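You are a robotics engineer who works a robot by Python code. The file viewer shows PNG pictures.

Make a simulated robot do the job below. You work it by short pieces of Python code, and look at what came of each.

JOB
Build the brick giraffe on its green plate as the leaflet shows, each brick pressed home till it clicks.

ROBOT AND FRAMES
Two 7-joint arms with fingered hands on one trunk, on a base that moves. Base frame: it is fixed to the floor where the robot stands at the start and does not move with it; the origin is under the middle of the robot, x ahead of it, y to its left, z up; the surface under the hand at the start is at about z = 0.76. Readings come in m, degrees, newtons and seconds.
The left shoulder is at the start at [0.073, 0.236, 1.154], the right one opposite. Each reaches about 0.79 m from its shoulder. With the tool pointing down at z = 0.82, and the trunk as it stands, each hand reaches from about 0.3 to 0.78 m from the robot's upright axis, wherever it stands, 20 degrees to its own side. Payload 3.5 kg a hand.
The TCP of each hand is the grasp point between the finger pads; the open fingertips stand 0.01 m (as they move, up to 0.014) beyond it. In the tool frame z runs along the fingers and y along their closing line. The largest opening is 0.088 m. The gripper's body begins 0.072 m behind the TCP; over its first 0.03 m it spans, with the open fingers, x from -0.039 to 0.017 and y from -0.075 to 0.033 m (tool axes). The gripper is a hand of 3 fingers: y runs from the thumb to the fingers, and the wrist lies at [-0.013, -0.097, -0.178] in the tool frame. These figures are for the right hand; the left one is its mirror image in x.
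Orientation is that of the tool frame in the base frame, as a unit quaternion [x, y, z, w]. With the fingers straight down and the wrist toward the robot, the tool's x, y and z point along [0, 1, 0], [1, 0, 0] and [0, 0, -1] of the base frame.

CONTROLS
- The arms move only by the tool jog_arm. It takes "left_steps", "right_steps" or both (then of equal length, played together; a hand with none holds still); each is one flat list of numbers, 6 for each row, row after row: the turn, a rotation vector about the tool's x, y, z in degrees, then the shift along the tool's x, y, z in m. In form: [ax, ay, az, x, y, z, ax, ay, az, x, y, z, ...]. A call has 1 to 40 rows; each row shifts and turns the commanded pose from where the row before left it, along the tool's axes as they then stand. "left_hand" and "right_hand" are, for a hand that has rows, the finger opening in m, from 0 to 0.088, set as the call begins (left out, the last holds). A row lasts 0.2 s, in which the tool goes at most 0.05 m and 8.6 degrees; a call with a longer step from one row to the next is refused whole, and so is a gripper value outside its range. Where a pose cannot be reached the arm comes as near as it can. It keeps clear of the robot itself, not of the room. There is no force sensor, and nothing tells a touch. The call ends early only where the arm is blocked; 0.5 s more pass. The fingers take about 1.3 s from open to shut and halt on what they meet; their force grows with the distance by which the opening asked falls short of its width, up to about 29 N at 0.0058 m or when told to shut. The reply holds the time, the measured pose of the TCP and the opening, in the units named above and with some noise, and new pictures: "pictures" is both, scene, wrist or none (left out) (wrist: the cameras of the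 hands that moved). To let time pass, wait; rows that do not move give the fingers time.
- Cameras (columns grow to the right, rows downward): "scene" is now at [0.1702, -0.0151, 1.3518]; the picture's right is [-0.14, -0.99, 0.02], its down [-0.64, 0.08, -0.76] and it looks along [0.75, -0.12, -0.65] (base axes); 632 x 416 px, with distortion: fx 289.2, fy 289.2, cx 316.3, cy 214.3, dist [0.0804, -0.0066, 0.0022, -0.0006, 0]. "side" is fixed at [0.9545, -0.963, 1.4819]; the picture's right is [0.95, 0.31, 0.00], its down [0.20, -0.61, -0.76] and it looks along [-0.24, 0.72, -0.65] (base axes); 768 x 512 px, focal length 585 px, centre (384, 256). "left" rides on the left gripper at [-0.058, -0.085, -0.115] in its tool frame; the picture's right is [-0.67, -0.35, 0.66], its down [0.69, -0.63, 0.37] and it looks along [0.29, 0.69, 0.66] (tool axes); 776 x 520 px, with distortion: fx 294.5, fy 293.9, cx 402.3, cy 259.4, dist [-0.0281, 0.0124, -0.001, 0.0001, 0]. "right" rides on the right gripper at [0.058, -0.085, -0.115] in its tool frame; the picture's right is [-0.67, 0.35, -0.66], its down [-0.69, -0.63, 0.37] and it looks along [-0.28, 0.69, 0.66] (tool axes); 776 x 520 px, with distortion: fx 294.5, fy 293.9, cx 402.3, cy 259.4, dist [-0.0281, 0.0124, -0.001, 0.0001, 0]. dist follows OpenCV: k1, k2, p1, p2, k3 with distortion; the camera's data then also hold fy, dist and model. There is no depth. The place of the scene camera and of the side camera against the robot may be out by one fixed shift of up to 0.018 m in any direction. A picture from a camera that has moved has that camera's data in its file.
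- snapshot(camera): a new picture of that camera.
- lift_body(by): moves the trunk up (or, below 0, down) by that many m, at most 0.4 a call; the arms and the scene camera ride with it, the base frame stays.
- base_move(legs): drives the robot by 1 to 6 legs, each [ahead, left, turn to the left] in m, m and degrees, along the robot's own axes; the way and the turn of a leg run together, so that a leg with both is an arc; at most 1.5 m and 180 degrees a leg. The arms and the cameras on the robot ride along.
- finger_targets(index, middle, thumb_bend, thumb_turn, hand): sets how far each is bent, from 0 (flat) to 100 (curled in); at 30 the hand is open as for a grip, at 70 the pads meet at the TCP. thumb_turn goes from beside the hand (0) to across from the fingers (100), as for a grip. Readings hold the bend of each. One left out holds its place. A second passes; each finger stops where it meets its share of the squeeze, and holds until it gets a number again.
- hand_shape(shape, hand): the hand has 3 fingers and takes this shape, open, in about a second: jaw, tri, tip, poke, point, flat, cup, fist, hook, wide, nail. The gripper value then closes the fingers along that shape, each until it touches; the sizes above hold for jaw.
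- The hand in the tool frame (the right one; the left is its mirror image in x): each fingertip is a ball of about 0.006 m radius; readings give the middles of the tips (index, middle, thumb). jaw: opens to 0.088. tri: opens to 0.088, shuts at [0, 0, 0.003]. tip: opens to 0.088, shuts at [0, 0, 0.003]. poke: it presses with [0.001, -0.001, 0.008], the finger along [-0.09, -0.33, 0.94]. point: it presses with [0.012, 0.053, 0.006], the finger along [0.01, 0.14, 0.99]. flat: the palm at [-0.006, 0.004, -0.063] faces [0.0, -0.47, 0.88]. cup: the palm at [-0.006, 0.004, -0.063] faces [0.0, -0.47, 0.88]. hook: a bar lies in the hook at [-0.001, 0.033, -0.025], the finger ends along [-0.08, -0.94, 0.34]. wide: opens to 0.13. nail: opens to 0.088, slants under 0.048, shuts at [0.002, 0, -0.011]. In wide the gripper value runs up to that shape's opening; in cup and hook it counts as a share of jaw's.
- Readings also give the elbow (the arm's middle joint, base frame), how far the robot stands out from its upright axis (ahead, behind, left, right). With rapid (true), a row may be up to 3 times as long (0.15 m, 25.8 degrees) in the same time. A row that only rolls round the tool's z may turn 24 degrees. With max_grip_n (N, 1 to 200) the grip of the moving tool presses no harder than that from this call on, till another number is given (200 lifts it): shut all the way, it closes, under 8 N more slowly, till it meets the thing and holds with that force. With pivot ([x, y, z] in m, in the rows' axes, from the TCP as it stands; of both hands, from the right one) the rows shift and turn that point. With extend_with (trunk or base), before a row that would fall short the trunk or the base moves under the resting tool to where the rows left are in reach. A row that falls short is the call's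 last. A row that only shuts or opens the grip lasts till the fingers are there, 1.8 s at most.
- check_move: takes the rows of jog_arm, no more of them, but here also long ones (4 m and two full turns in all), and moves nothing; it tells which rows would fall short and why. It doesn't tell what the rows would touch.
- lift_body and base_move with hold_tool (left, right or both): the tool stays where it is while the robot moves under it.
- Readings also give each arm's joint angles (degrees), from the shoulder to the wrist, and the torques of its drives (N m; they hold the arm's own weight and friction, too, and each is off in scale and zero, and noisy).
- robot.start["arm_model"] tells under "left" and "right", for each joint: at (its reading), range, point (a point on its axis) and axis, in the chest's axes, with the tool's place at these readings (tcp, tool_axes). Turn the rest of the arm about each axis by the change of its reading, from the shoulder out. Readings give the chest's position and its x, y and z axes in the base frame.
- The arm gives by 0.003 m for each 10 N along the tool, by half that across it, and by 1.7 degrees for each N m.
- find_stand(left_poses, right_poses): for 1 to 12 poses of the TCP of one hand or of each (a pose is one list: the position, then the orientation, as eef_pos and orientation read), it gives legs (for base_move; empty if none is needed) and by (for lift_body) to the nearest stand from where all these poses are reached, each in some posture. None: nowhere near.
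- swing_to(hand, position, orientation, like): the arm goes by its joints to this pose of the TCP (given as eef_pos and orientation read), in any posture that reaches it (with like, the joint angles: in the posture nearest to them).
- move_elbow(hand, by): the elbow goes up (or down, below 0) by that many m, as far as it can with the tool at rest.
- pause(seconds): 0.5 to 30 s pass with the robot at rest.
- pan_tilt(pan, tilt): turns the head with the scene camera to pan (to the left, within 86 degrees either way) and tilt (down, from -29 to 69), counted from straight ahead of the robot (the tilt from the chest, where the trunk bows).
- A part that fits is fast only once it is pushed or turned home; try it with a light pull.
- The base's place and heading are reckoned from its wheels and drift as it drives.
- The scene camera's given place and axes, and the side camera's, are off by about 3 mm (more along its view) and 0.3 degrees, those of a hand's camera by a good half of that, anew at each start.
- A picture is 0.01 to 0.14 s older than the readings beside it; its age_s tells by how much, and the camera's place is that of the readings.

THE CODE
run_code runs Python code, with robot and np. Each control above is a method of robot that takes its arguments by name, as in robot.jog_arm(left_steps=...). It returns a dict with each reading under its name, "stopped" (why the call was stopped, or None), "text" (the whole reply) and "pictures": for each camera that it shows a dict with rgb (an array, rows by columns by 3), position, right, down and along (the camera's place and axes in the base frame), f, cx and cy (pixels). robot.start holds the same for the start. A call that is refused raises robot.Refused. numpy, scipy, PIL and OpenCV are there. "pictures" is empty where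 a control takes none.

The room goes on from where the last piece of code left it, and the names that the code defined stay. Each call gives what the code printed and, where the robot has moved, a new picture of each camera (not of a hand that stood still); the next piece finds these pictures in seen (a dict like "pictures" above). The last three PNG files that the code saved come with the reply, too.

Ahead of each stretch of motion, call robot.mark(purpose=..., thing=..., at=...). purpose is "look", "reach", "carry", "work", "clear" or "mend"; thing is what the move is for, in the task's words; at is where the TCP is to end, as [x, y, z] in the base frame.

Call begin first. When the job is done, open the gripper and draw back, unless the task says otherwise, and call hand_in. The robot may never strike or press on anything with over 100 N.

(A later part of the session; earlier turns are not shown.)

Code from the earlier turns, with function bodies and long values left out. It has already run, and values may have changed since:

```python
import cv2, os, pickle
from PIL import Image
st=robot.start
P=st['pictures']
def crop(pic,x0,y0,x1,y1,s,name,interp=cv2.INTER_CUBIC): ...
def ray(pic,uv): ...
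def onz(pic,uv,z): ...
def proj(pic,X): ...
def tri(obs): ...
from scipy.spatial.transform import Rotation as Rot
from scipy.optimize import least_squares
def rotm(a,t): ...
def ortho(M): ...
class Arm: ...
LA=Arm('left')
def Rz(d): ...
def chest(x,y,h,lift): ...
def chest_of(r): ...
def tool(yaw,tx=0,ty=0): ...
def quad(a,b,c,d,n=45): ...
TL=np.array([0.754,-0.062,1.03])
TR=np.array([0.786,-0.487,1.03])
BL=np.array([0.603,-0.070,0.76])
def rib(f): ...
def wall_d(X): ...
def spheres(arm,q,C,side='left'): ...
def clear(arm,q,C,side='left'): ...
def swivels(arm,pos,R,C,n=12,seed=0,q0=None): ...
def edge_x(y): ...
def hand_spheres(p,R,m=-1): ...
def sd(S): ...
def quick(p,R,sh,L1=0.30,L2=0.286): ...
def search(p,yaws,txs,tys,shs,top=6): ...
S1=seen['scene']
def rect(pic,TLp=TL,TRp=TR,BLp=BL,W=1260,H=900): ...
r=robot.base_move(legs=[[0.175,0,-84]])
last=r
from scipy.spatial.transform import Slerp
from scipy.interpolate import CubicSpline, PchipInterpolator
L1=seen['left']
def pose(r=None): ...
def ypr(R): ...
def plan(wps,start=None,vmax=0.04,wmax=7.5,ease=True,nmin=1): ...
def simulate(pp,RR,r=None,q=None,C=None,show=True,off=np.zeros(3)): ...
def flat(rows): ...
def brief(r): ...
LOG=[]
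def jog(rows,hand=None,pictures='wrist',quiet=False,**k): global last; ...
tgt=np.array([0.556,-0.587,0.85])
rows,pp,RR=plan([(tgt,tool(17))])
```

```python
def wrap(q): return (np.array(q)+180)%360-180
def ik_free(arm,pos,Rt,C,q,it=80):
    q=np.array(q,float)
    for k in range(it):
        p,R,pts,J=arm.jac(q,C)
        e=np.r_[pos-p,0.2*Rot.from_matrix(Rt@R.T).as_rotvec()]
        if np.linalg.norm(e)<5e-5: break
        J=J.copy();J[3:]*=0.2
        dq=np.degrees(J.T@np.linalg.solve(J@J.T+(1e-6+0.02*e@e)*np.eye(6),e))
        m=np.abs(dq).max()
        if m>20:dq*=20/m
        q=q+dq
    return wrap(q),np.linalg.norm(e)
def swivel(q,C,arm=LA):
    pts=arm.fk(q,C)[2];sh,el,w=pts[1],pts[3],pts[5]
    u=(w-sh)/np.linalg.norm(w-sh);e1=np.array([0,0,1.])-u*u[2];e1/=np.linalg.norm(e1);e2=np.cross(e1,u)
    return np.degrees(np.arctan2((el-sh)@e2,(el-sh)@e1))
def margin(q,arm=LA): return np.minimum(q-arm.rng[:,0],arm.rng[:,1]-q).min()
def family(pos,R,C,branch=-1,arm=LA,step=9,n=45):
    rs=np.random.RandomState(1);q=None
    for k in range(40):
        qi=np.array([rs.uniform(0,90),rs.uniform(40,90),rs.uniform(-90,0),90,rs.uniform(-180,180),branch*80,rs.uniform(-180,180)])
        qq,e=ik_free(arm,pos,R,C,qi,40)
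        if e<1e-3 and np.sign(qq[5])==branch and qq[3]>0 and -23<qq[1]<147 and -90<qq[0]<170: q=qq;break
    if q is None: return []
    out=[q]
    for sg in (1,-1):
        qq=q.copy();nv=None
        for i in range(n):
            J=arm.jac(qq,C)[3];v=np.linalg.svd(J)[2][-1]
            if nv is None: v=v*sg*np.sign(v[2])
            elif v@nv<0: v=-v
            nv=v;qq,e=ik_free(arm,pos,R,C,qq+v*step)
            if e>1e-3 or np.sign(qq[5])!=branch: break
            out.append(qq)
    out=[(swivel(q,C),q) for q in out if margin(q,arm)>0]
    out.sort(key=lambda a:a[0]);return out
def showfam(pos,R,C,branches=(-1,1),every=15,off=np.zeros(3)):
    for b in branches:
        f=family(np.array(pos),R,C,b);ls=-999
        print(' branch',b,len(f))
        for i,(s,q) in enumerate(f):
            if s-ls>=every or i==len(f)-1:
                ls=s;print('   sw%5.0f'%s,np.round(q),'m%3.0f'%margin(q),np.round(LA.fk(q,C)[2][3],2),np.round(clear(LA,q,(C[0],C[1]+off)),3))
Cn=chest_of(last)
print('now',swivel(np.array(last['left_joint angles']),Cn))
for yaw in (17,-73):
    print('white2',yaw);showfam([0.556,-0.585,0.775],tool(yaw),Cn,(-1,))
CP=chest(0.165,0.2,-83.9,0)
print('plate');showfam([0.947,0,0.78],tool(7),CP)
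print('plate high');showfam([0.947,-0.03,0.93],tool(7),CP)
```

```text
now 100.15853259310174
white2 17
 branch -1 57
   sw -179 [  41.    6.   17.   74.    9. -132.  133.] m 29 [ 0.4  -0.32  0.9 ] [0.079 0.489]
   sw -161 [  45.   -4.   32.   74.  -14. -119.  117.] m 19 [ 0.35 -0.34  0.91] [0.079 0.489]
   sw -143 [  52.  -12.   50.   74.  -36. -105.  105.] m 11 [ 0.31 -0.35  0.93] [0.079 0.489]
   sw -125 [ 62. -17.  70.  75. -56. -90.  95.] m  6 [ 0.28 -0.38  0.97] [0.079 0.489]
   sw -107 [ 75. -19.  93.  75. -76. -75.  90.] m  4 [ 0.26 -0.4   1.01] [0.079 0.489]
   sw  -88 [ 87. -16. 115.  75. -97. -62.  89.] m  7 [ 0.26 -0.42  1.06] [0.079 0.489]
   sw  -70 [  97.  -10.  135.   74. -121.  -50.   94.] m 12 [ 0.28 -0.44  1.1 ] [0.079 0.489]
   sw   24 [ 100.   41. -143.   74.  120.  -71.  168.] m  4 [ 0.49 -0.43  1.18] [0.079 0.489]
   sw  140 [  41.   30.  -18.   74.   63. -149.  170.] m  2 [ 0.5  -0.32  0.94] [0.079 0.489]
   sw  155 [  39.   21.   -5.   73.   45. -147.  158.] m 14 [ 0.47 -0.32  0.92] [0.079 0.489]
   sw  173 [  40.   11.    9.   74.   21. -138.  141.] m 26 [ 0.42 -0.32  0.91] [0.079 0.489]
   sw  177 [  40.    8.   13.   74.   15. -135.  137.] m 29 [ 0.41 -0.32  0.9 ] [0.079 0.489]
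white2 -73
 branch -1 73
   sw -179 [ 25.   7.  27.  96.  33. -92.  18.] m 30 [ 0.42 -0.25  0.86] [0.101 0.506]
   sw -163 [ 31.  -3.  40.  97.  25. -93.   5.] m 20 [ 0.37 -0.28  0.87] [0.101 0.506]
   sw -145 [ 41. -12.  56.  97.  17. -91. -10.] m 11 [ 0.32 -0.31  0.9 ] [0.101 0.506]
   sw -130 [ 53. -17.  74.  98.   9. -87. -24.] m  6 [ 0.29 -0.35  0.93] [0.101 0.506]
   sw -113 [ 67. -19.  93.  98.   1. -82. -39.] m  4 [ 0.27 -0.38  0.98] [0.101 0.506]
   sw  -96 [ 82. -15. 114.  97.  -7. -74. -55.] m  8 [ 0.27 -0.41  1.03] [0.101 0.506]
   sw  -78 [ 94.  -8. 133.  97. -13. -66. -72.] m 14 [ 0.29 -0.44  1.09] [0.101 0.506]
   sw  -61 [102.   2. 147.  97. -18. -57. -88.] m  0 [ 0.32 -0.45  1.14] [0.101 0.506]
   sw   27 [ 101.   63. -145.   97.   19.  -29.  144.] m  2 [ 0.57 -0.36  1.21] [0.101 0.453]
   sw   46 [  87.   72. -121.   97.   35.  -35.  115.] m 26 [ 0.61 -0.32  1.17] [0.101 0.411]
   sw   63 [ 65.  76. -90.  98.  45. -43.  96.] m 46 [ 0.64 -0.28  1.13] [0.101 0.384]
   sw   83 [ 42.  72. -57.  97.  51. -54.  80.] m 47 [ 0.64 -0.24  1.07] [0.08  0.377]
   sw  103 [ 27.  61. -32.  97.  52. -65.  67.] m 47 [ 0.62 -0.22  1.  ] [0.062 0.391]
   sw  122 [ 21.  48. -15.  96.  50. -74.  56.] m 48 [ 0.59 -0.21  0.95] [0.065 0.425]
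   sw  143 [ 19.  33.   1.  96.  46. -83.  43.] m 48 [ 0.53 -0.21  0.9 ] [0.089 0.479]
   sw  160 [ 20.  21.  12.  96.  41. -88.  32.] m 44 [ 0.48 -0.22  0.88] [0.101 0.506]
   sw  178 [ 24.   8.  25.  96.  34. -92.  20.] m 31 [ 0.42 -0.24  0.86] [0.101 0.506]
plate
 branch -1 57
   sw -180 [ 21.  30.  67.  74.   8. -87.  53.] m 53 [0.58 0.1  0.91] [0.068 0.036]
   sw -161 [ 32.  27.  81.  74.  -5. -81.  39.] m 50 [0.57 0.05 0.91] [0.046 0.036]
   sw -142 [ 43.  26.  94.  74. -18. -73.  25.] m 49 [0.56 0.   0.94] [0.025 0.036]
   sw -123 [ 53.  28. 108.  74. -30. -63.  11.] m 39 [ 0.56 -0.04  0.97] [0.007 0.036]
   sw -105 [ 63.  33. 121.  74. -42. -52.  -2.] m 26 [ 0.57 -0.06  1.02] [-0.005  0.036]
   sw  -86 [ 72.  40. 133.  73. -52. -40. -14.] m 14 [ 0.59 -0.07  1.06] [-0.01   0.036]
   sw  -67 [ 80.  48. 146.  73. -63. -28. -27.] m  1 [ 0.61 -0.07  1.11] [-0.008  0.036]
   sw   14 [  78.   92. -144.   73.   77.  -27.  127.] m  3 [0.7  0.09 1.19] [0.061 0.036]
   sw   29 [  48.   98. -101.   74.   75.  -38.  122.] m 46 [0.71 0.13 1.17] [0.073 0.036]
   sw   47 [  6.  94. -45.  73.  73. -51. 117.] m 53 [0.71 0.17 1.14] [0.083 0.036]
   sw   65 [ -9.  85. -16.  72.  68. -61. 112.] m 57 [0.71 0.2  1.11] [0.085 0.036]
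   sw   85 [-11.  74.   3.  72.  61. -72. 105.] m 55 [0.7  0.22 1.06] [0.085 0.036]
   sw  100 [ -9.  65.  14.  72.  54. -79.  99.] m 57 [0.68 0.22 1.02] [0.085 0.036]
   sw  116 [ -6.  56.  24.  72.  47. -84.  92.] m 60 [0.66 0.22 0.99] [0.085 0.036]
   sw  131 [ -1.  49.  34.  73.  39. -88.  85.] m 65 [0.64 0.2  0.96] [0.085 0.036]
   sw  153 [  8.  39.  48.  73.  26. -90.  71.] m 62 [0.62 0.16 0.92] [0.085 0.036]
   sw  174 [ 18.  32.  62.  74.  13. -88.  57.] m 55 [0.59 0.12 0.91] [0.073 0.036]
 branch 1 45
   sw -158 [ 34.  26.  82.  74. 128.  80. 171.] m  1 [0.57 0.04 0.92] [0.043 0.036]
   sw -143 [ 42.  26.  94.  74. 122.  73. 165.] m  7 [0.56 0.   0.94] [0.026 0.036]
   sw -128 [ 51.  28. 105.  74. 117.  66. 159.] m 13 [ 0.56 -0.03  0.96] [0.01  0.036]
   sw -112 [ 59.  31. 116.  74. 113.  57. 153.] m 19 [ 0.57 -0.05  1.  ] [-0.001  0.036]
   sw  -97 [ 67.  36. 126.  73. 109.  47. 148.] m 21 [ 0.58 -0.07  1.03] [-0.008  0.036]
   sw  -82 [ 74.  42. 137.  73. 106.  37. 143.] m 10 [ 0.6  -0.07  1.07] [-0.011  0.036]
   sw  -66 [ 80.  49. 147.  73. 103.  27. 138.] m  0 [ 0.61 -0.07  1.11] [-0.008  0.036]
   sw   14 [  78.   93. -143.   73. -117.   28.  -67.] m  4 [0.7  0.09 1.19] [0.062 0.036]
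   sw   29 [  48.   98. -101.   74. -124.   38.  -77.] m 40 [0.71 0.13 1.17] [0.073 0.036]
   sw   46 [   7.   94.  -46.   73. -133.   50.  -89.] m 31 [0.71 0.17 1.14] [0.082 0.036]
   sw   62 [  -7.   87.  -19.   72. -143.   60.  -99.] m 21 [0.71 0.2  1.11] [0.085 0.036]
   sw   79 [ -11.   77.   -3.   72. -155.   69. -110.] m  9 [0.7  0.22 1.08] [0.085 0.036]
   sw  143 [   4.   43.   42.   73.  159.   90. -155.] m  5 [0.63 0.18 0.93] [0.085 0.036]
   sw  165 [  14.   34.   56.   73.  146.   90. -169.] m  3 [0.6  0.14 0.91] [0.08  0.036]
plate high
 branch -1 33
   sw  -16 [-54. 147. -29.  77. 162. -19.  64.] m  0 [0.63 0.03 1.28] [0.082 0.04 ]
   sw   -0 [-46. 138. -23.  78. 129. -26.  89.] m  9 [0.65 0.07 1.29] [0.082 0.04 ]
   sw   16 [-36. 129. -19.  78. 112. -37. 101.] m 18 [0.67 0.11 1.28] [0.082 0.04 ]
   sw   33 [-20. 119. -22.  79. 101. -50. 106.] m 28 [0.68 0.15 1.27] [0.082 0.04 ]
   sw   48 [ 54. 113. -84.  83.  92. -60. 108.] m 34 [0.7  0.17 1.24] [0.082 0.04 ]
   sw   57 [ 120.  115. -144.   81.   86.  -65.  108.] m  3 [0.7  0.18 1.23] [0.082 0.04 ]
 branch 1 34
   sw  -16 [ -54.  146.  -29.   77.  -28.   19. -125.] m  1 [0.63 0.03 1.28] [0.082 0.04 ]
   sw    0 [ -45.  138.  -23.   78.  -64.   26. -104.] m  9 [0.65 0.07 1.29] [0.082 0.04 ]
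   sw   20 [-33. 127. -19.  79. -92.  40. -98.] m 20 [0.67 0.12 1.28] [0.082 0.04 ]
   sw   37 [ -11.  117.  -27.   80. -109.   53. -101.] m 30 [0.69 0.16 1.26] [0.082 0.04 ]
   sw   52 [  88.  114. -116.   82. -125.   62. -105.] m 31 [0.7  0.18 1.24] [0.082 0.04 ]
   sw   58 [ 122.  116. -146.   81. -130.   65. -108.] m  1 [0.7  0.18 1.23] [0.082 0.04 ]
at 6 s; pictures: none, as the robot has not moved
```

```python
p0,R0=pose(st)
Lc=P['left']
Rc=R0.T@np.array([Lc['right'],Lc['down'],Lc['along']]).T
tc=R0.T@(Lc['position']-p0)
print(Rc.T,tc)
def cam_at(p,R):
    M=R@Rc;d={k:Lc[k] for k in ('f','fy','cx','cy','dist')}
    d.update(position=p+R@tc,right=M[:,0],down=M[:,1],along=M[:,2]);return d
reg=np.array([[0.8,-0.555,0.77],[0.9,-0.5,0.77],[0.9,-0.58,0.77],[1.03,-0.47,0.77],[1.03,-0.57,0.77]])
for p,y in [((0.55,-0.585,0.86),-73),((0.53,-0.585,0.9),-73),((0.5,-0.59,0.93),-73),((0.5,-0.6,0.9),-60),((0.55,-0.585,0.82),-73)]:
    c=cam_at(np.array(p),tool(y));print(p,y,np.round(c['position'],2),np.round(proj(c,reg)).tolist(),np.round(proj(c,[0.556,-0.585,0.78])))
crop(L1,200,400,480,520,4,'a.png')
```

```text
[[-0.6702 -0.3494  0.6548]
 [ 0.6851 -0.6306  0.3647]
 [ 0.2855  0.6929  0.6621]] [-0.0586 -0.0851 -0.1145]
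(0.55, -0.585, 0.86) -73 [ 0.47 -0.52  0.97] [[294.0, 447.0], [241.0, 518.0], [252.0, 437.0], [188.0, 553.0], [208.0, 460.0]] [479. 344.]
(0.53, -0.585, 0.9) -73 [ 0.45 -0.52  1.01] [[314.0, 448.0], [266.0, 511.0], [273.0, 438.0], [215.0, 544.0], [230.0, 459.0]] [481. 361.]
(0.5, -0.59, 0.93) -73 [ 0.42 -0.53  1.04] [[320.0, 455.0], [275.0, 513.0], [281.0, 445.0], [227.0, 543.0], [239.0, 464.0]] [470. 380.]
(0.5, -0.6, 0.9) -60 [ 0.41 -0.56  1.01] [[301.0, 406.0], [258.0, 445.0], [270.0, 387.0], [218.0, 458.0], [235.0, 394.0]] [450. 374.]
(0.55, -0.585, 0.82) -73 [ 0.47 -0.52  0.93] [[257.0, 450.0], [201.0, 526.0], [219.0, 438.0], [148.0, 565.0], [176.0, 462.0]] [447. 333.]
at 6 s; pictures: a.png
```

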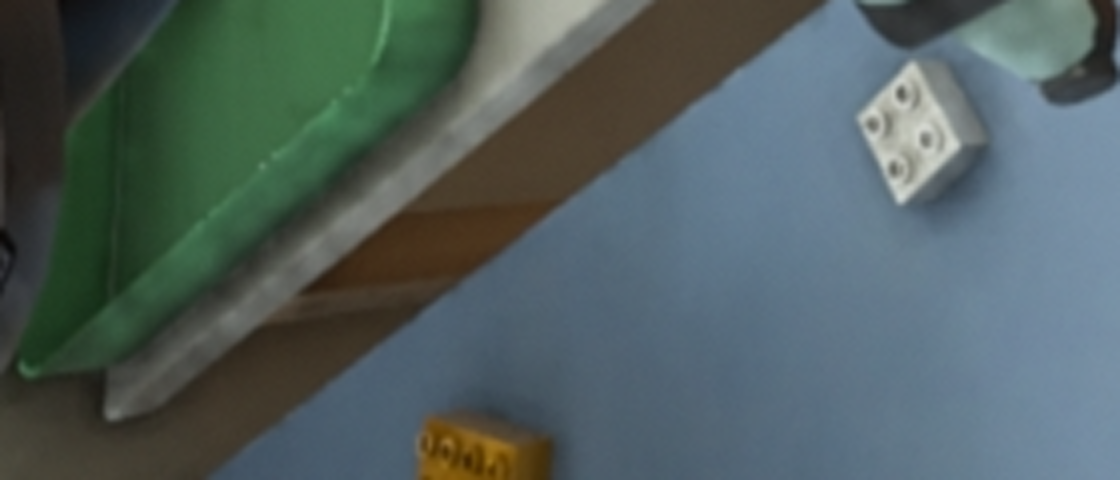

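```python
tgt=np.array([0.535,-0.585,0.875])
rows,pp,RR=plan([(tgt,tool(-73.2))])
robot.mark(purpose="reach",thing="white 2x2 brick",at=list(tgt))
r=jog(rows,hand=0.058)
print(r['pictures']['left']['position'],r['pictures']['left']['age_s'])
```

```text
t 8.8 stop None p [ 0.5345 -0.583   0.877 ] ypr [-73.45  -0.32  -0.16] w 0.0598 
 q [39.4, 76.1, -39.4, 109.9, 66.3, -73.0, 79.1] elb [0.6481, -0.232, 1.0896] 
 tq [10.29, 8.23, 4.62, -0.33, -0.13, 0.12, 0.14] tips [[-0.0045, 0.0353, 0.0028], [0.0091, 0.0346, 0.0028], [-0.0001, -0.0348, 0.0027]] 
 base [0.1182, -0.1019, -83.2] chest [0.1213, -0.1219, 1.1479]
[ 0.4559 -0.5178  0.9911] 0.117
at 9 s; pictures: scene, left, side
```

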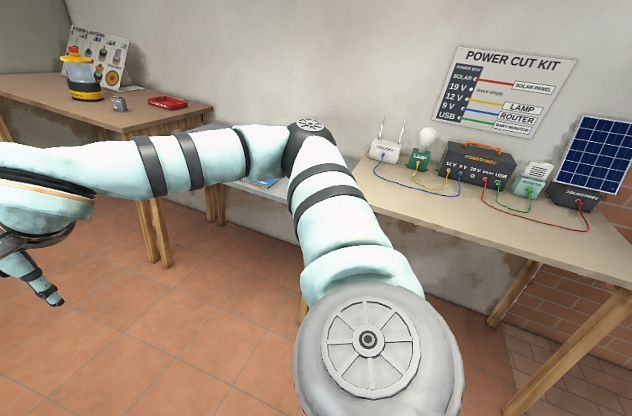

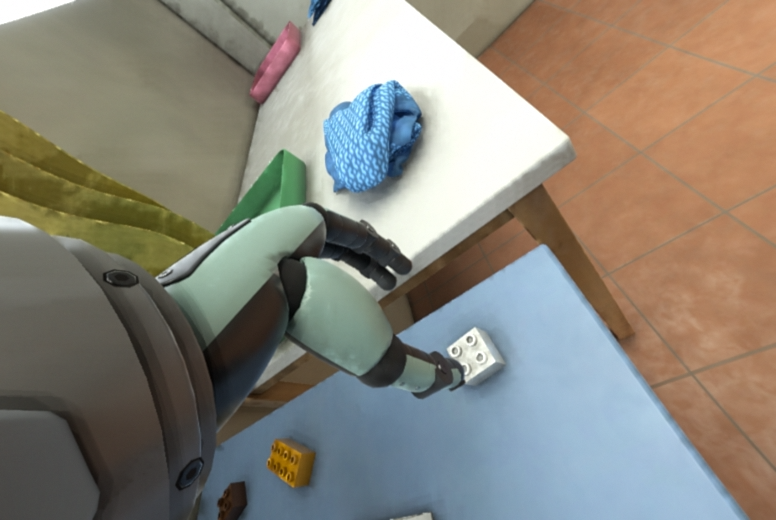

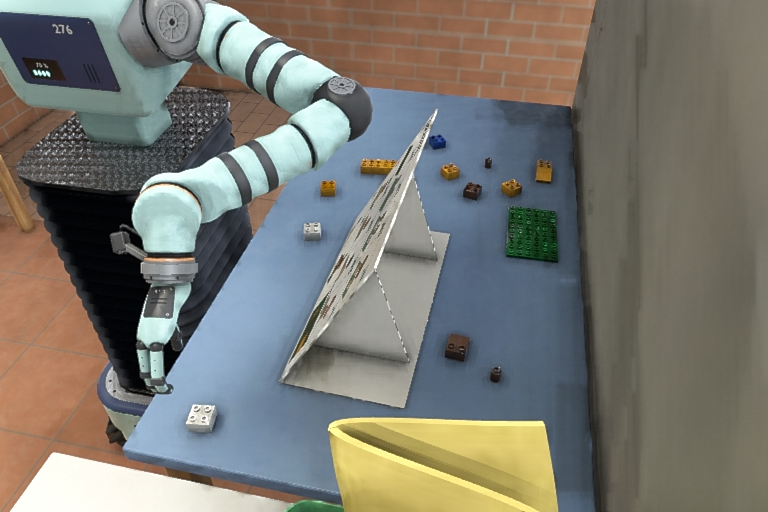

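```python
L2=seen['left']
print({k:v for k,v in L2.items() if k!='rgb'})
crop(L2,435,315,515,395,12,'a.png')
crop(L2,205,425,325,520,9,'b.png')
print('brown',onz(L2,(226,500),0.78),'y2x4',onz(L2,(284,463),0.78),'w2',onz(L2,(472,354),0.78))
s=robot.snapshot(camera='left');print(s.keys(),s['text'])
```

```text
{'position': array([ 0.4559, -0.5178,  0.9911]), 'right': array([-0.7415,  0.1407, -0.656 ]), 'down': array([ 0.4779,  0.7969, -0.3694]), 'along': array([ 0.4709, -0.5874, -0.6581]), 'f': 294.5, 'cx': 402.3, 'cy': 259.4, 'fy': 293.9, 'dist': array([-0.0281,  0.0124, -0.001 ,  0.0001,  0.    ]), 'model': 'radial', 'age_s': 0.117}
brown [ 0.9484 -0.5209  0.78  ] y2x4 [ 0.8159 -0.545   0.78  ] w2 [ 0.5575 -0.5847  0.78  ]
dict_keys(['stopped', 'text', 'taken', 'pictures']) taken
at 9 s; pictures: a.png, b.png
```

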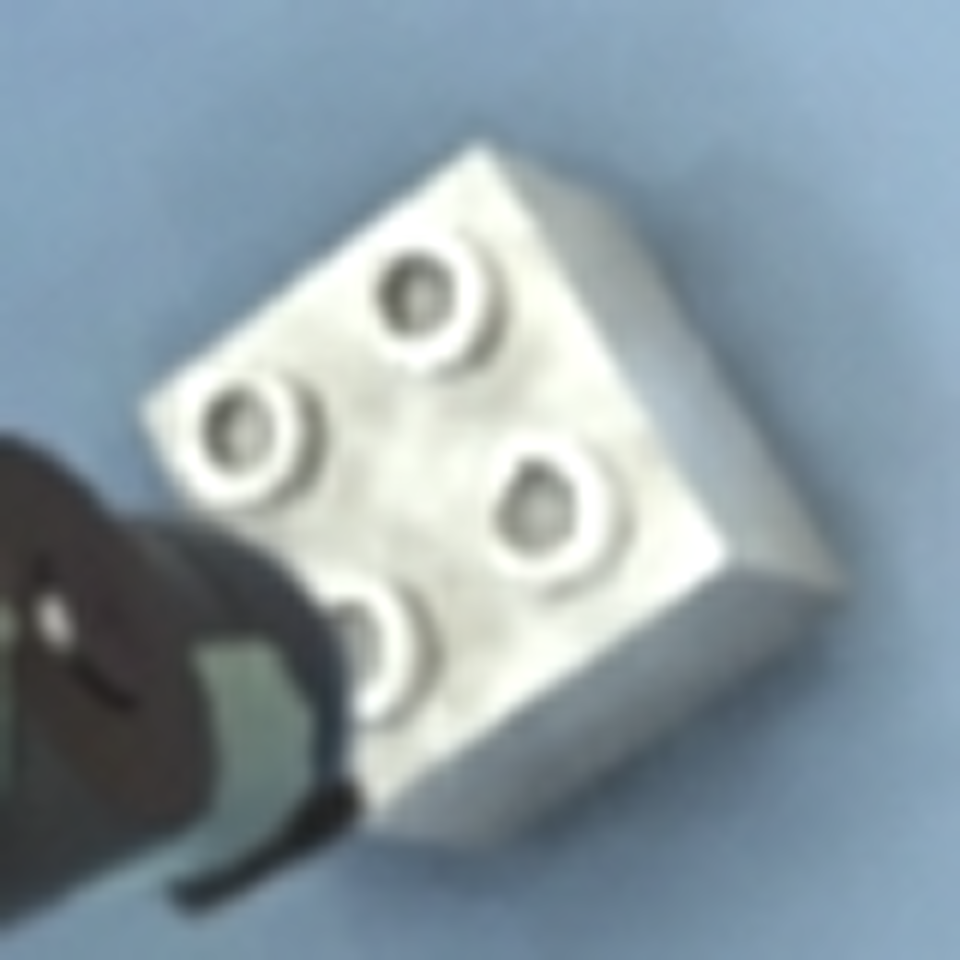

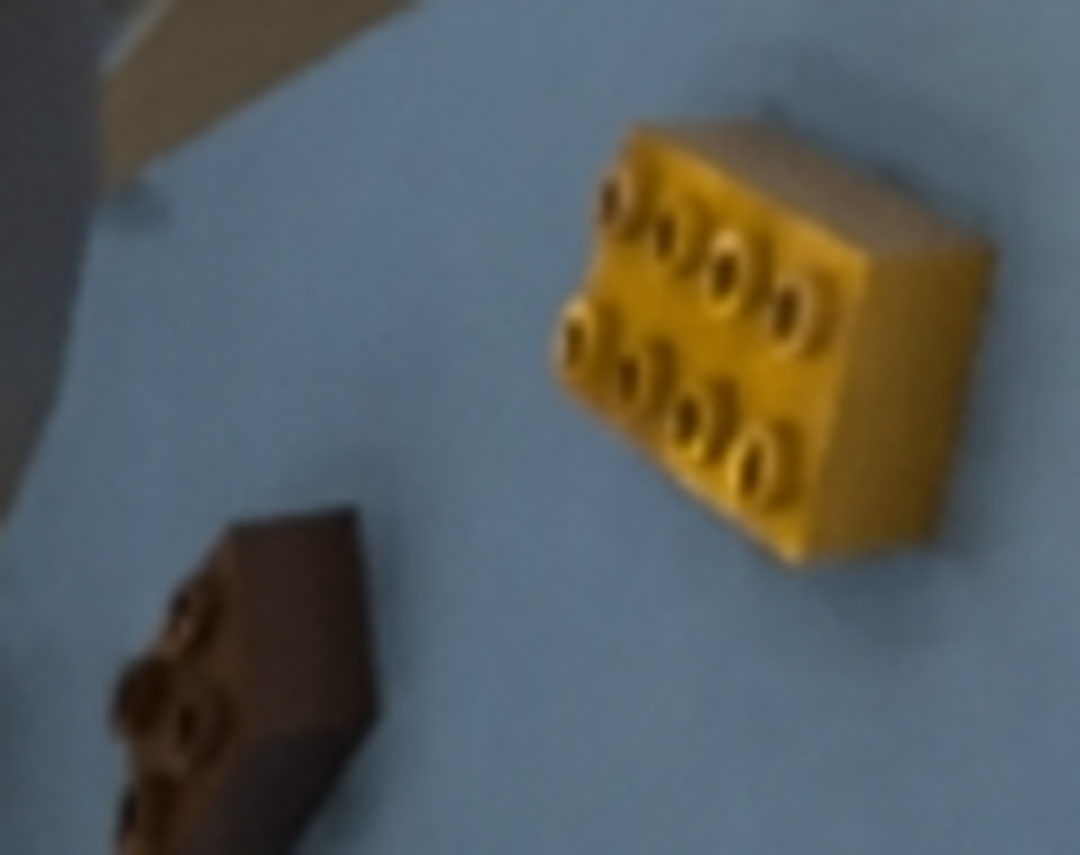

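```python
from scipy.spatial import ConvexHull
from scipy.optimize import minimize
from scipy import ndimage as ndi
def snap(cam='left',n=6):
    ps=[robot.snapshot(camera=cam)['pictures'][cam] for i in range(n)]
    d=dict(ps[-1]);d['rgb']=np.clip(np.mean([p['rgb'].astype(np.float32) for p in ps],0)+0.5,0,255).astype(np.uint8)
    d['position']=np.mean([p['position'] for p in ps],0)
    M=ortho(np.mean([[p['right'],p['down'],p['along']] for p in ps],0))
    d['right'],d['down'],d['along']=M
    d['spread']=np.std([p['position'] for p in ps],0)
    return d
def uncrop(pts,x0,y0,s): return (np.array(pts,float)+0.5)/s-0.5+[x0,y0]
A=snap();print(A['position'],A['spread'],A['along'])
uv=uncrop([(483,143),(725,552),(372,832),(140,410),(597,192),(845,590),(487,850),(417,293),(243,432),(537,510),(355,655)],435,315,12)
def mdl(w,h,hs):
    return np.array([[-w,-w,h],[-w,w,h],[w,w,h],[w,-w,h],[-w,-w,0],[-w,w,0],[w,w,0],[-.008,-.008,h+hs],[.008,-.008,h+hs],[-.008,.008,h+hs],[.008,.008,h+hs]])
def f(x):
    return (proj(L2,mdl(0.0159,x[4],x[5])@Rz(x[3]).T+x[:3])-uv).ravel()
s=least_squares(f,[0.556,-0.585,0.76,17,0.0192,0.0045],x_scale=[1e-3,1e-3,1e-3,1,1e-3,1e-3]);print(s.x,np.round(s.fun,1))
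print(onz(L2,uv[:4],0.7792))
print(onz(L2,uv[7:],0.7837))
```

```text
[ 0.4559 -0.5178  0.9911] [0. 0. 0.] [ 0.4709 -0.5874 -0.6582]
[ 0.5626 -0.587   0.7571 15.4456  0.0167  0.0045] [-0.2  0.2  0.9 -0.  -1.2 -0.2  0.3  0.5 -0.1  0.3  0.4 -0.3 -0.3  0.1  0.1  0.3 -0.1  0.3  0.3 -0.5 -0.1 -0.8]
[[ 0.5489 -0.6045  0.7792]
 [ 0.5416 -0.5747  0.7792]
 [ 0.5698 -0.5658  0.7792]
 [ 0.5792 -0.5966  0.7792]]
[[ 0.5544 -0.5951  0.7837]
 [ 0.5693 -0.5909  0.7837]
 [ 0.5506 -0.5796  0.7837]
 [ 0.5654 -0.5751  0.7837]]
at 9 s; pictures: none, as the robot has not moved
```

```python
PITCH=0.016;BH=0.0192;SH=0.0045;SR=0.0047;SRI=0.0031;GAP=0.0001;PT=0.004
class Model:
    def __init__(s): s.solids=[];s.P=np.zeros((0,3));s.T=np.zeros((0,3));s.W=np.zeros(0);s.cyl=[]
    def add_pts(s,P_,T_,w):
        s.P=np.vstack([s.P,P_]);s.T=np.vstack([s.T,T_]);s.W=np.r_[s.W,np.full(len(P_),w)]
    def line(s,a,b,w=1,ds=0.001):
        a=np.array(a,float);b=np.array(b,float);L=np.linalg.norm(b-a);n=max(2,int(L/ds))
        t=(np.arange(n)+0.5)/n;s.add_pts(a+np.outer(t,b-a),np.tile((b-a)/L,(n,1)),w)
    def ring(s,c,r,w=1,n=None):
        n=n or max(12,int(2*np.pi*r/0.0012));a=np.arange(n)*2*np.pi/n
        s.add_pts(np.array(c)+r*np.c_[np.cos(a),np.sin(a),0*a],np.c_[-np.sin(a),np.cos(a),0*a],w)
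    def prism(s,prof,hw,w=1):
        V=np.array([[x,y,z] for y in (-hw,hw) for x,z in prof]);n=len(prof)
        s.solids.append(np.unique(np.round(ConvexHull(V).equations,7),axis=0))
        for i in range(n):
            j=(i+1)%n;s.line(V[i],V[j],w);s.line(V[n+i],V[n+j],w);s.line(V[i],V[n+i],w)
    def stud(s,x,y,z,w=1):
        s.cyl.append((x,y,z,z+SH,SR));s.ring([x,y,z+SH],SRI,w);s.ring([x,y,z+SH],SR,0.6*w);s.ring([x,y,z],SR,0.4*w)
    def add(s,o,t=(0,0,0),yaw=0,w=1):
        R=Rz(yaw);t=np.array(t,float)
        s.P=np.vstack([s.P,o.P@R.T+t]);s.T=np.vstack([s.T,o.T@R.T]);s.W=np.r_[s.W,o.W*w]
        for E in o.solids:
            n=E[:,:3]@R.T;s.solids.append(np.c_[n,E[:,3]-n@t])
        for x,y,z0,z1,r in o.cyl:
            c=R@[x,y,0]+t;s.cyl.append((c[0],c[1],z0+t[2],z1+t[2],r))
        return s
    def hidden(s,X,c,eps=0.0002):
        D=c-X;h=np.zeros(len(X),bool)
        for E in s.solids:
            a=X@E[:,:3].T+E[:,3]+eps;b=D@E[:,:3].T
            with np.errstate(all='ignore'):t=-a/b
            t0=np.where(b<0,t,0).max(1);t1=np.where(b>0,t,1).min(1)
            h|=(np.maximum(t0,0)<t1)&~((np.abs(b)<1e-12)&(a>0)).any(1)
        for x,y,z0,z1,r in s.cyl:
            ox=X[:,0]-x;oy=X[:,1]-y;A_=D[:,0]**2+D[:,1]**2;B=ox*D[:,0]+oy*D[:,1];Cq=ox*ox+oy*oy-(r-eps)**2
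            di=B*B-A_*Cq;ok=di>0;sq=np.sqrt(np.maximum(di,0));ta=(-B-sq)/A_;tb=(-B+sq)/A_
            u0=(z0-eps-X[:,2])/D[:,2];u1=(z1-eps-X[:,2])/D[:,2]
            h|=ok&(np.maximum(np.maximum(ta,np.minimum(u0,u1)),0)<np.minimum(tb,np.maximum(u0,u1)))
        return h
def brick(nx,ny,h=None):
    h=h or BH;m=Model();a=nx*PITCH/2-GAP;m.prism([(-a,0),(a,0),(a,h),(-a,h)],ny*PITCH/2-GAP)
    for i in range(nx):
        for j in range(ny):m.stud((i-(nx-1)/2)*PITCH,(j-(ny-1)/2)*PITCH,h)
    return m
def slope(nx,nflat,lip=0.004):
    m=Model();a=nx*PITCH/2-GAP;m.prism([(-a,0),(a,0),(a,lip),(-nx*PITCH/2+nflat*PITCH,BH),(-a,BH)],PITCH-GAP)
    for i in range(nflat):
        for j in (-.5,.5):m.stud((i-(nx-1)/2)*PITCH,j*PITCH,BH)
    return m
def RT(x): return Rz(x[3])@rotm([0,1,0],np.radians(x[4]))@rotm([1,0,0],np.radians(x[5])),np.array(x[:3])
def grads(pic,sig):
    im=np.sqrt(pic['rgb'].astype(np.float32)+4)
    gx=np.stack([ndi.gaussian_filter(im[...,c],sig,order=(0,1)) for c in range(3)],-1)
    gy=np.stack([ndi.gaussian_filter(im[...,c],sig,order=(1,0)) for c in range(3)],-1)
    return gx,gy
def samp(img,uv):
    u=np.clip(uv[:,0],0,img.shape[1]-1.001);v=np.clip(uv[:,1],0,img.shape[0]-1.001)
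    i=u.astype(int);j=v.astype(int);a=(u-i)[:,None];b=(v-j)[:,None]
    return img[j,i]*(1-a)*(1-b)+img[j,i+1]*a*(1-b)+img[j+1,i]*(1-a)*b+img[j+1,i+1]*a*b
def visible(m,x,pic,mask=None,occ=()):
    R,t=RT(x);c=R.T@(pic['position']-t);v=~m.hidden(m.P,c);X=m.P@R.T+t
    for mo,xo in occ:
        Ro,to=RT(xo);v&=~mo.hidden((X-to)@Ro,Ro.T@(pic['position']-to),eps=-0.0006)
    uv=proj(pic,X);H,W=pic['rgb'].shape[:2]
    v&=(uv[:,0]>2)&(uv[:,0]<W-3)&(uv[:,1]>2)&(uv[:,1]<H-3)&(m.W>0)
    if mask is not None:
        v&=~mask[np.clip(np.round(uv[:,1]).astype(int),0,H-1),np.clip(np.round(uv[:,0]).astype(int),0,W-1)]
    return v
def escore(m,x,pic,v,G):
    R,t=RT(x);X=m.P[v]@R.T+t;uv=proj(pic,X);d=proj(pic,X+m.T[v]@R.T*1e-4)-uv
    L=np.linalg.norm(d,axis=1);d/=L[:,None]+1e-12
    gx=samp(G[0],uv);gy=samp(G[1],uv)
    gn=np.linalg.norm(gx*d[:,1:2]-gy*d[:,0:1],axis=1);gt=np.linalg.norm(gx*d[:,0:1]+gy*d[:,1:2],axis=1)
    return (m.W[v]*(np.sqrt(gn+0.03)-0.5*np.sqrt(gt+0.03))).sum()/m.W[v].sum()
SC=np.array([1e-3,1e-3,1e-3,2,2,2])
def fit(m,x0,pics,free=(0,1,3),masks=None,occ=(),sigs=(1.6,0.8),grid=0,gyaw=(0,)):
    if isinstance(pics,dict):pics=[pics];masks=[masks]
    masks=masks or [None]*len(pics)
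    x=np.r_[x0,np.zeros(6-len(x0))].astype(float);free=list(free)
    for k,sg in enumerate(sigs):
        Gs=[grads(p,sg) for p in pics];vs=[visible(m,x,p,mk,occ) for p,mk in zip(pics,masks)]
        sc=lambda y:np.mean([escore(m,y,p,v,G) for p,v,G in zip(pics,vs,Gs)])
        if k==0 and grid:
            g=np.arange(-grid,grid+1e-9,0.001)
            x=max((x+[a,b,0,c,0,0] for a in g for b in g for c in gyaw),key=sc)
            vs=[visible(m,x,p,mk,occ) for p,mk in zip(pics,masks)]
        def f(d):
            y=x.copy();y[free]+=d*SC[free];return -sc(y)
        n=len(free)
        o=minimize(f,np.zeros(n),method='Nelder-Mead',options=dict(initial_simplex=np.vstack([np.zeros(n),np.eye(n)*0.5]),xatol=0.01,fatol=1e-5,maxfev=200*n))
        x[free]+=o.x*SC[free]
    return x,-o.fun
def overlay(pic,items,name,box=None,s=None,mask=None,gamma=1.0,pad=14,both=False):
    pts=[]
    for i,(m,x) in enumerate(items):
        x=np.r_[x,np.zeros(6-len(x))]
        v=visible(m,x,pic,mask,[(a,np.r_[b,np.zeros(6-len(b))]) for j,(a,b) in enumerate(items) if j!=i]);R,t=RT(x);pts.append(proj(pic,m.P[v]@R.T+t).reshape(-1,2))
    H,W=pic['rgb'].shape[:2]
    if box is None:
        al=np.vstack(pts);box=[max(0,int(al[:,0].min()-pad)),max(0,int(al[:,1].min()-pad)),min(W,int(al[:,0].max()+pad)),min(H,int(al[:,1].max()+pad))]
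    x0,y0,x1,y1=box;s=s or max(2,int(min((700 if both else 1100)/(x1-x0),900/(y1-y0))))
    c=(255*(pic['rgb'][y0:y1,x0:x1]/255.)**gamma).astype(np.uint8)
    c=cv2.resize(c,None,fx=s,fy=s,interpolation=cv2.INTER_CUBIC);c0=c.copy()
    for uv,col in zip(pts,[(255,0,0),(0,255,255),(255,0,255),(255,255,0)]*3):
        for u in (uv-[x0,y0]+0.5)*s-0.5: cv2.circle(c,(int(round(u[0])),int(round(u[1]))),1 if s<9 else 2,col,-1)
    Image.fromarray(np.hstack([c0,c]) if both else c).save(name);return box,s
def polymask(polys,shape=(520,776),grow=1):
    m=np.zeros(shape,np.uint8)
    for p in polys:cv2.fillPoly(m,[np.round(np.array(p)).astype(np.int32)],1)
    return ndi.binary_dilation(m>0,iterations=grow) if grow else m>0
B22=brick(2,2)
mk=polymask([uncrop([(0,420),(200,510),(320,570),(365,680),(365,820),(200,930),(0,950)],435,315,12)])
x,sc=fit(B22,[0.56,-0.585,0.76,15],A,masks=mk);print(x,sc)
x2,sc=fit(B22,x,A,masks=mk,free=(0,1,2,3));print(x2,sc)
overlay(A,[(B22,x2)],'a.png',mask=mk)
for h in (0.016,0.0175,0.0192,0.021):
    print(h,fit(brick(2,2,h),x2+[0,0,0.0192-h,0,0,0],A,masks=mk,free=(0,1,2,3)))
```

```text
[ 0.5605 -0.5856  0.76   14.0733  0.      0.    ] 0.8812236792470068
[ 0.5624 -0.5869  0.7561 13.9799  0.      0.    ] 0.913431151699812
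0.016 (array([ 0.5614, -0.5862,  0.7611, 14.1871,  0.    ,  0.    ]), np.float64(0.936091465273354))
0.0175 (array([ 0.5617, -0.5864,  0.759 , 14.0992,  0.    ,  0.    ]), np.float64(0.9329439329009036))
0.0192 (array([ 0.5625, -0.587 ,  0.7559, 13.9738,  0.    ,  0.    ]), np.float64(0.9133416093773736))
0.021 (array([ 0.563 , -0.5873,  0.7531, 13.8736,  0.    ,  0.    ]), np.float64(0.8711024334771678))
at 9 s; pictures: a.png
```

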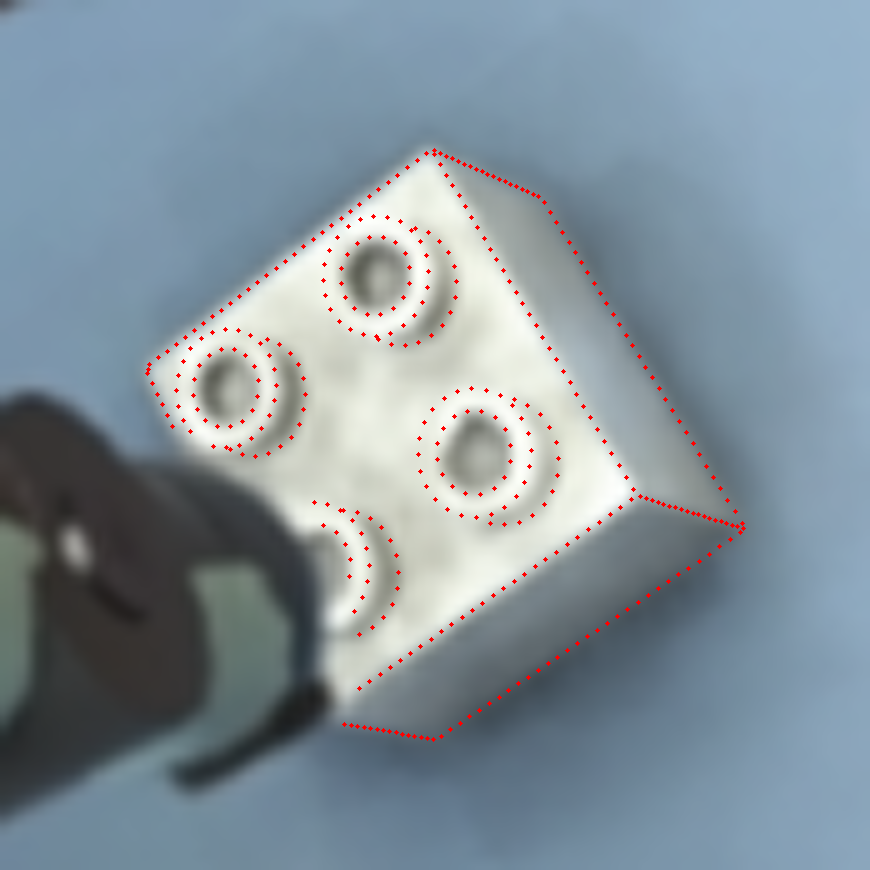

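```python
def campose(pic):
    M=np.array([pic['right'],pic['down'],pic['along']]).T
    R=ortho(M@Rc.T);return np.array(pic['position'])-R@tc,R
def now():
    return campose(robot.snapshot(camera='left')['pictures']['left'])
print(campose(A)[0],ypr(campose(A)[1]))
def go(wps,hand=None,vmax=0.04,wmax=7.5,nmin=1,hold=0,**k):
    rows,pp,RR=plan(wps,start=now(),vmax=vmax,wmax=wmax,nmin=nmin)
    if hold: rows=np.vstack([rows,np.zeros((hold,6))])
    return jog(rows,hand=hand,**k)
robot.mark(purpose="reach",thing="white 2x2 brick",at=[0.561,-0.586,0.776])
r=go([([0.561,-0.586,0.803],tool(-76))],vmax=0.03)
A2=snap();print(campose(A2)[0],ypr(campose(A2)[1]))
overlay(A2,[(B22,x2)],'a.png',both=True)
```

```text
[ 0.5363 -0.5835  0.877 ] [-73.5006  -0.3498  -0.0729]
t 10.1 stop None p [ 0.5592 -0.586   0.8036] ypr [-75.75   0.43   0.28] w 0.0598 
 q [34.3, 70.8, -41.6, 99.6, 58.2, -60.5, 68.8] elb [0.6424, -0.2261, 1.0562] 
 tq [9.73, 8.25, 4.52, 0.03, -0.2, 0.2, 0.21] tips [[-0.0045, 0.0353, 0.0028], [0.0091, 0.0346, 0.0028], [-0.0001, -0.0348, 0.0027]] 
 base [0.1182, -0.1019, -83.2] chest [0.1214, -0.1219, 1.1479]
[ 0.5614 -0.5854  0.8045] [-75.6817   0.4313   0.3322]
at 10 s; pictures: scene, left, side, a.png
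```

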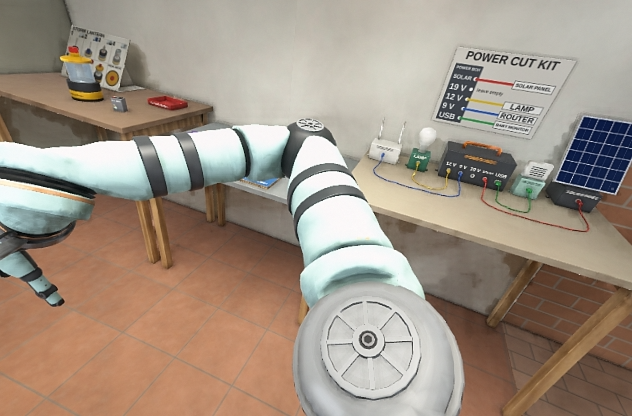

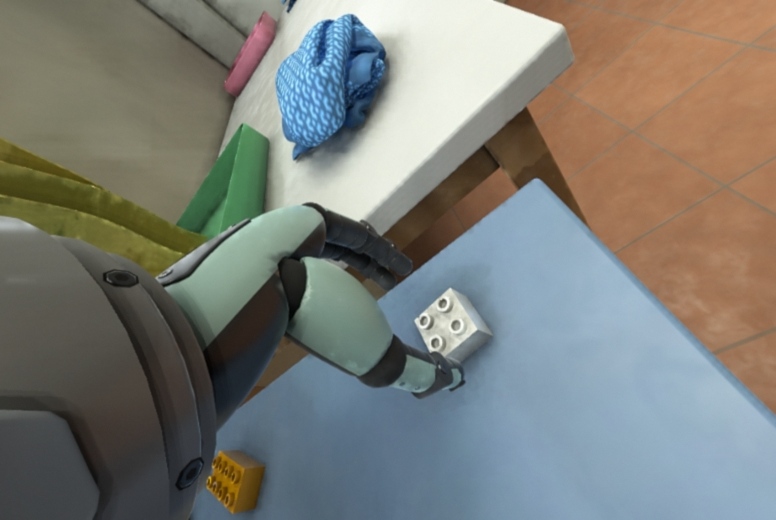

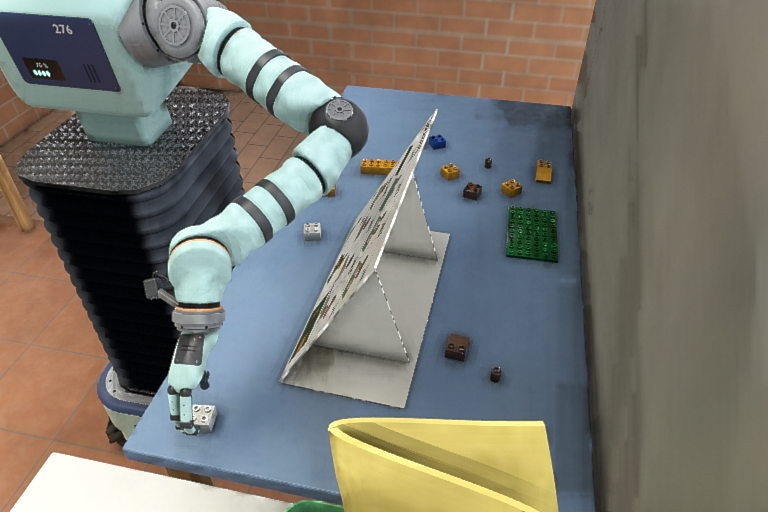

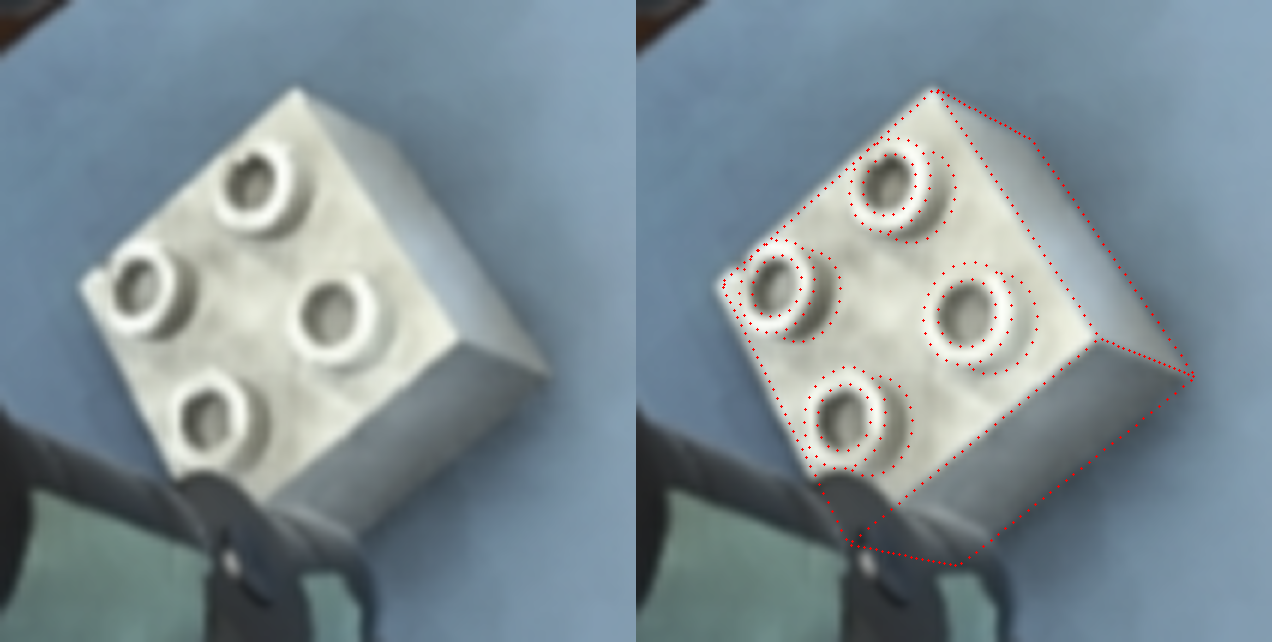

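```python
for rr in [st]+LOG:
    pc=rr['pictures']['left'];pf,Rf=LA.fk(rr['left_joint angles'],chest_of(rr))[:2];p_,R_=pose(rr)
    print('read',p_,'cam-read',campose(pc)[0]-p_,'fk-read',pf-p_,np.round(ypr(Rf),2),np.round(ypr(R_),2))
mk2=polymask([[(400,335),(432,351),(440,350),(448,357),(462,360),(468,380),(440,400),(400,400)]])
def dimfit(pics,masks,x,nx=2,ny=2):
    global PITCH,BH,SH,SR,SRI
    Gs=[grads(p,0.7) for p in pics]
    m0=brick(nx,ny);vs=[visible(m0,x,p,mk) for p,mk in zip(pics,masks)];P0=m0.P.copy()
    base=np.array([PITCH,BH,SH,SR,SRI])
    nline=len(P0)-nx*ny*(len(P0)-len(brick(nx,ny).P)) 
    def build(d):
        pit,bh,sh,sr,sri=d;Pn=P0.copy()
        cx=(np.clip(np.floor(P0[:,0]/base[0]+nx/2),0,nx-1)-(nx-1)/2);cy=(np.clip(np.floor(P0[:,1]/base[0]+ny/2),0,ny-1)-(ny-1)/2)
        o=P0[:,:2]-np.c_[cx,cy]*base[0];rad=np.linalg.norm(o,axis=1)
        isr=np.abs(rad-base[3])<1e-6;isi=np.abs(rad-base[4])<1e-6;stud=isr|isi
        Pn[:,:2]*=pit/base[0];Pn[:,2]*=bh/base[1]
        Pn[stud,:2]=np.c_[cx,cy][stud]*pit+o[stud]/rad[stud,None]*np.where(isr,sr,sri)[stud,None]
        Pn[stud,2]=bh+np.where(P0[stud,2]>base[1]+1e-4,sh,0)
        return Pn
    def f(z):
        m0.P=build(base+z[4:]*[2e-4,1e-3,5e-4,3e-4,3e-4]);y=x+np.r_[z[:4],0,0]*SC
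        return -np.mean([escore(m0,y,p,v,G) for p,v,G in zip(pics,vs,Gs)])
    z=np.zeros(9)
    for k in range(3):
        o=minimize(f,z,method='Nelder-Mead',options=dict(initial_simplex=z+np.vstack([np.zeros(9),np.eye(9)*0.7]),xatol=0.01,fatol=1e-6,maxfev=2500));z=o.x
    print(-o.fun,x+np.r_[z[:4],0,0]*SC,(base+z[4:]*[2e-4,1e-3,5e-4,3e-4,3e-4])*1000)
dimfit([A,A2],[mk,mk2],x2)
```

```text
read [0.4987 0.1843 1.0371] cam-read [-0.  0.  0.] fk-read [-0.0043  0.0003  0.0028] [ 0.11 -0.1   0.03] [0. 0. 0.]
read [ 0.5345 -0.583   0.877 ] cam-read [ 0.0018 -0.0005  0.    ] fk-read [0.0001 0.0017 0.0028] [-73.38  -0.48  -0.16] [-73.45  -0.32  -0.16]
read [ 0.5592 -0.586   0.8036] cam-read [0.0022 0.0006 0.0009] fk-read [0.0004 0.0023 0.003 ] [-75.71   0.22   0.22] [-75.75   0.43   0.28]
1.0073703719415126 [ 0.5618 -0.5863  0.7594 14.0399  0.      0.    ] [16.0237 17.4963  4.38    4.8926  2.7727]
at 10 s; pictures: none, as the robot has not moved
```

```python
BH=0.018;SH=0.0044;SR=0.0048;SRI=0.0028
B22=brick(2,2)
robot.mark(purpose="reach",thing="white 2x2 brick",at=[0.5618,-0.5863,0.7745])
r=go([([0.5618,-0.5863,0.7745],tool(-76))],vmax=0.018,hand=0.05)
print(now()[0],ypr(now()[1]))
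r=jog(np.zeros((1,6)),hand=0)
print(r['left_bend'])
A3=snap();print(campose(A3)[0],ypr(campose(A3)[1]))
xw=np.array([0.5618,-0.5863,0.7592,14.04,0,0])
print(overlay(A3,[(B22,xw)],'a.png',both=True))
```

```text
t 11.2 stop None p [ 0.5598 -0.5857  0.7726] ypr [-75.64  -0.1   -0.13] w 0.0477 
 q [32.4, 67.4, -42.3, 96.0, 53.2, -56.5, 67.8] elb [0.6354, -0.2277, 1.0357] 
 tq [10.04, 9.1, 4.29, 0.02, -0.21, 0.12, 0.19] tips [[-0.0051, 0.0317, 0.0025], [0.0089, 0.03, 0.0031], [-0.0004, -0.031, 0.0011]] 
 base [0.1182, -0.1019, -83.2] chest [0.1214, -0.1219, 1.1479]
[ 0.5615 -0.5852  0.7724] [-75.7954  -0.0899  -0.1114]
t 12.7 stop None p [ 0.5599 -0.5859  0.7729] ypr [-75.64  -0.1   -0.13] w 0.0273 
 q [32.4, 67.4, -42.3, 96.0, 53.2, -56.5, 67.8] elb [0.6354, -0.2277, 1.0357] 
 tq [9.99, 8.17, 4.5, 0.09, -0.11, 0.18, 0.17] tips [[-0.0043, 0.0181, 0.0033], [0.0093, 0.0181, 0.0033], [0.0, -0.0196, 0.0017]] 
 base [0.1182, -0.1019, -83.2] chest [0.1214, -0.1219, 1.1479]
[59.0, 59.0, 56.0, 100.0]
[ 0.5617 -0.5854  0.7727] [-75.7912  -0.1221  -0.0889]
([364, 255, 477, 374], 6)
at 13 s; pictures: scene, left, side, a.png
```

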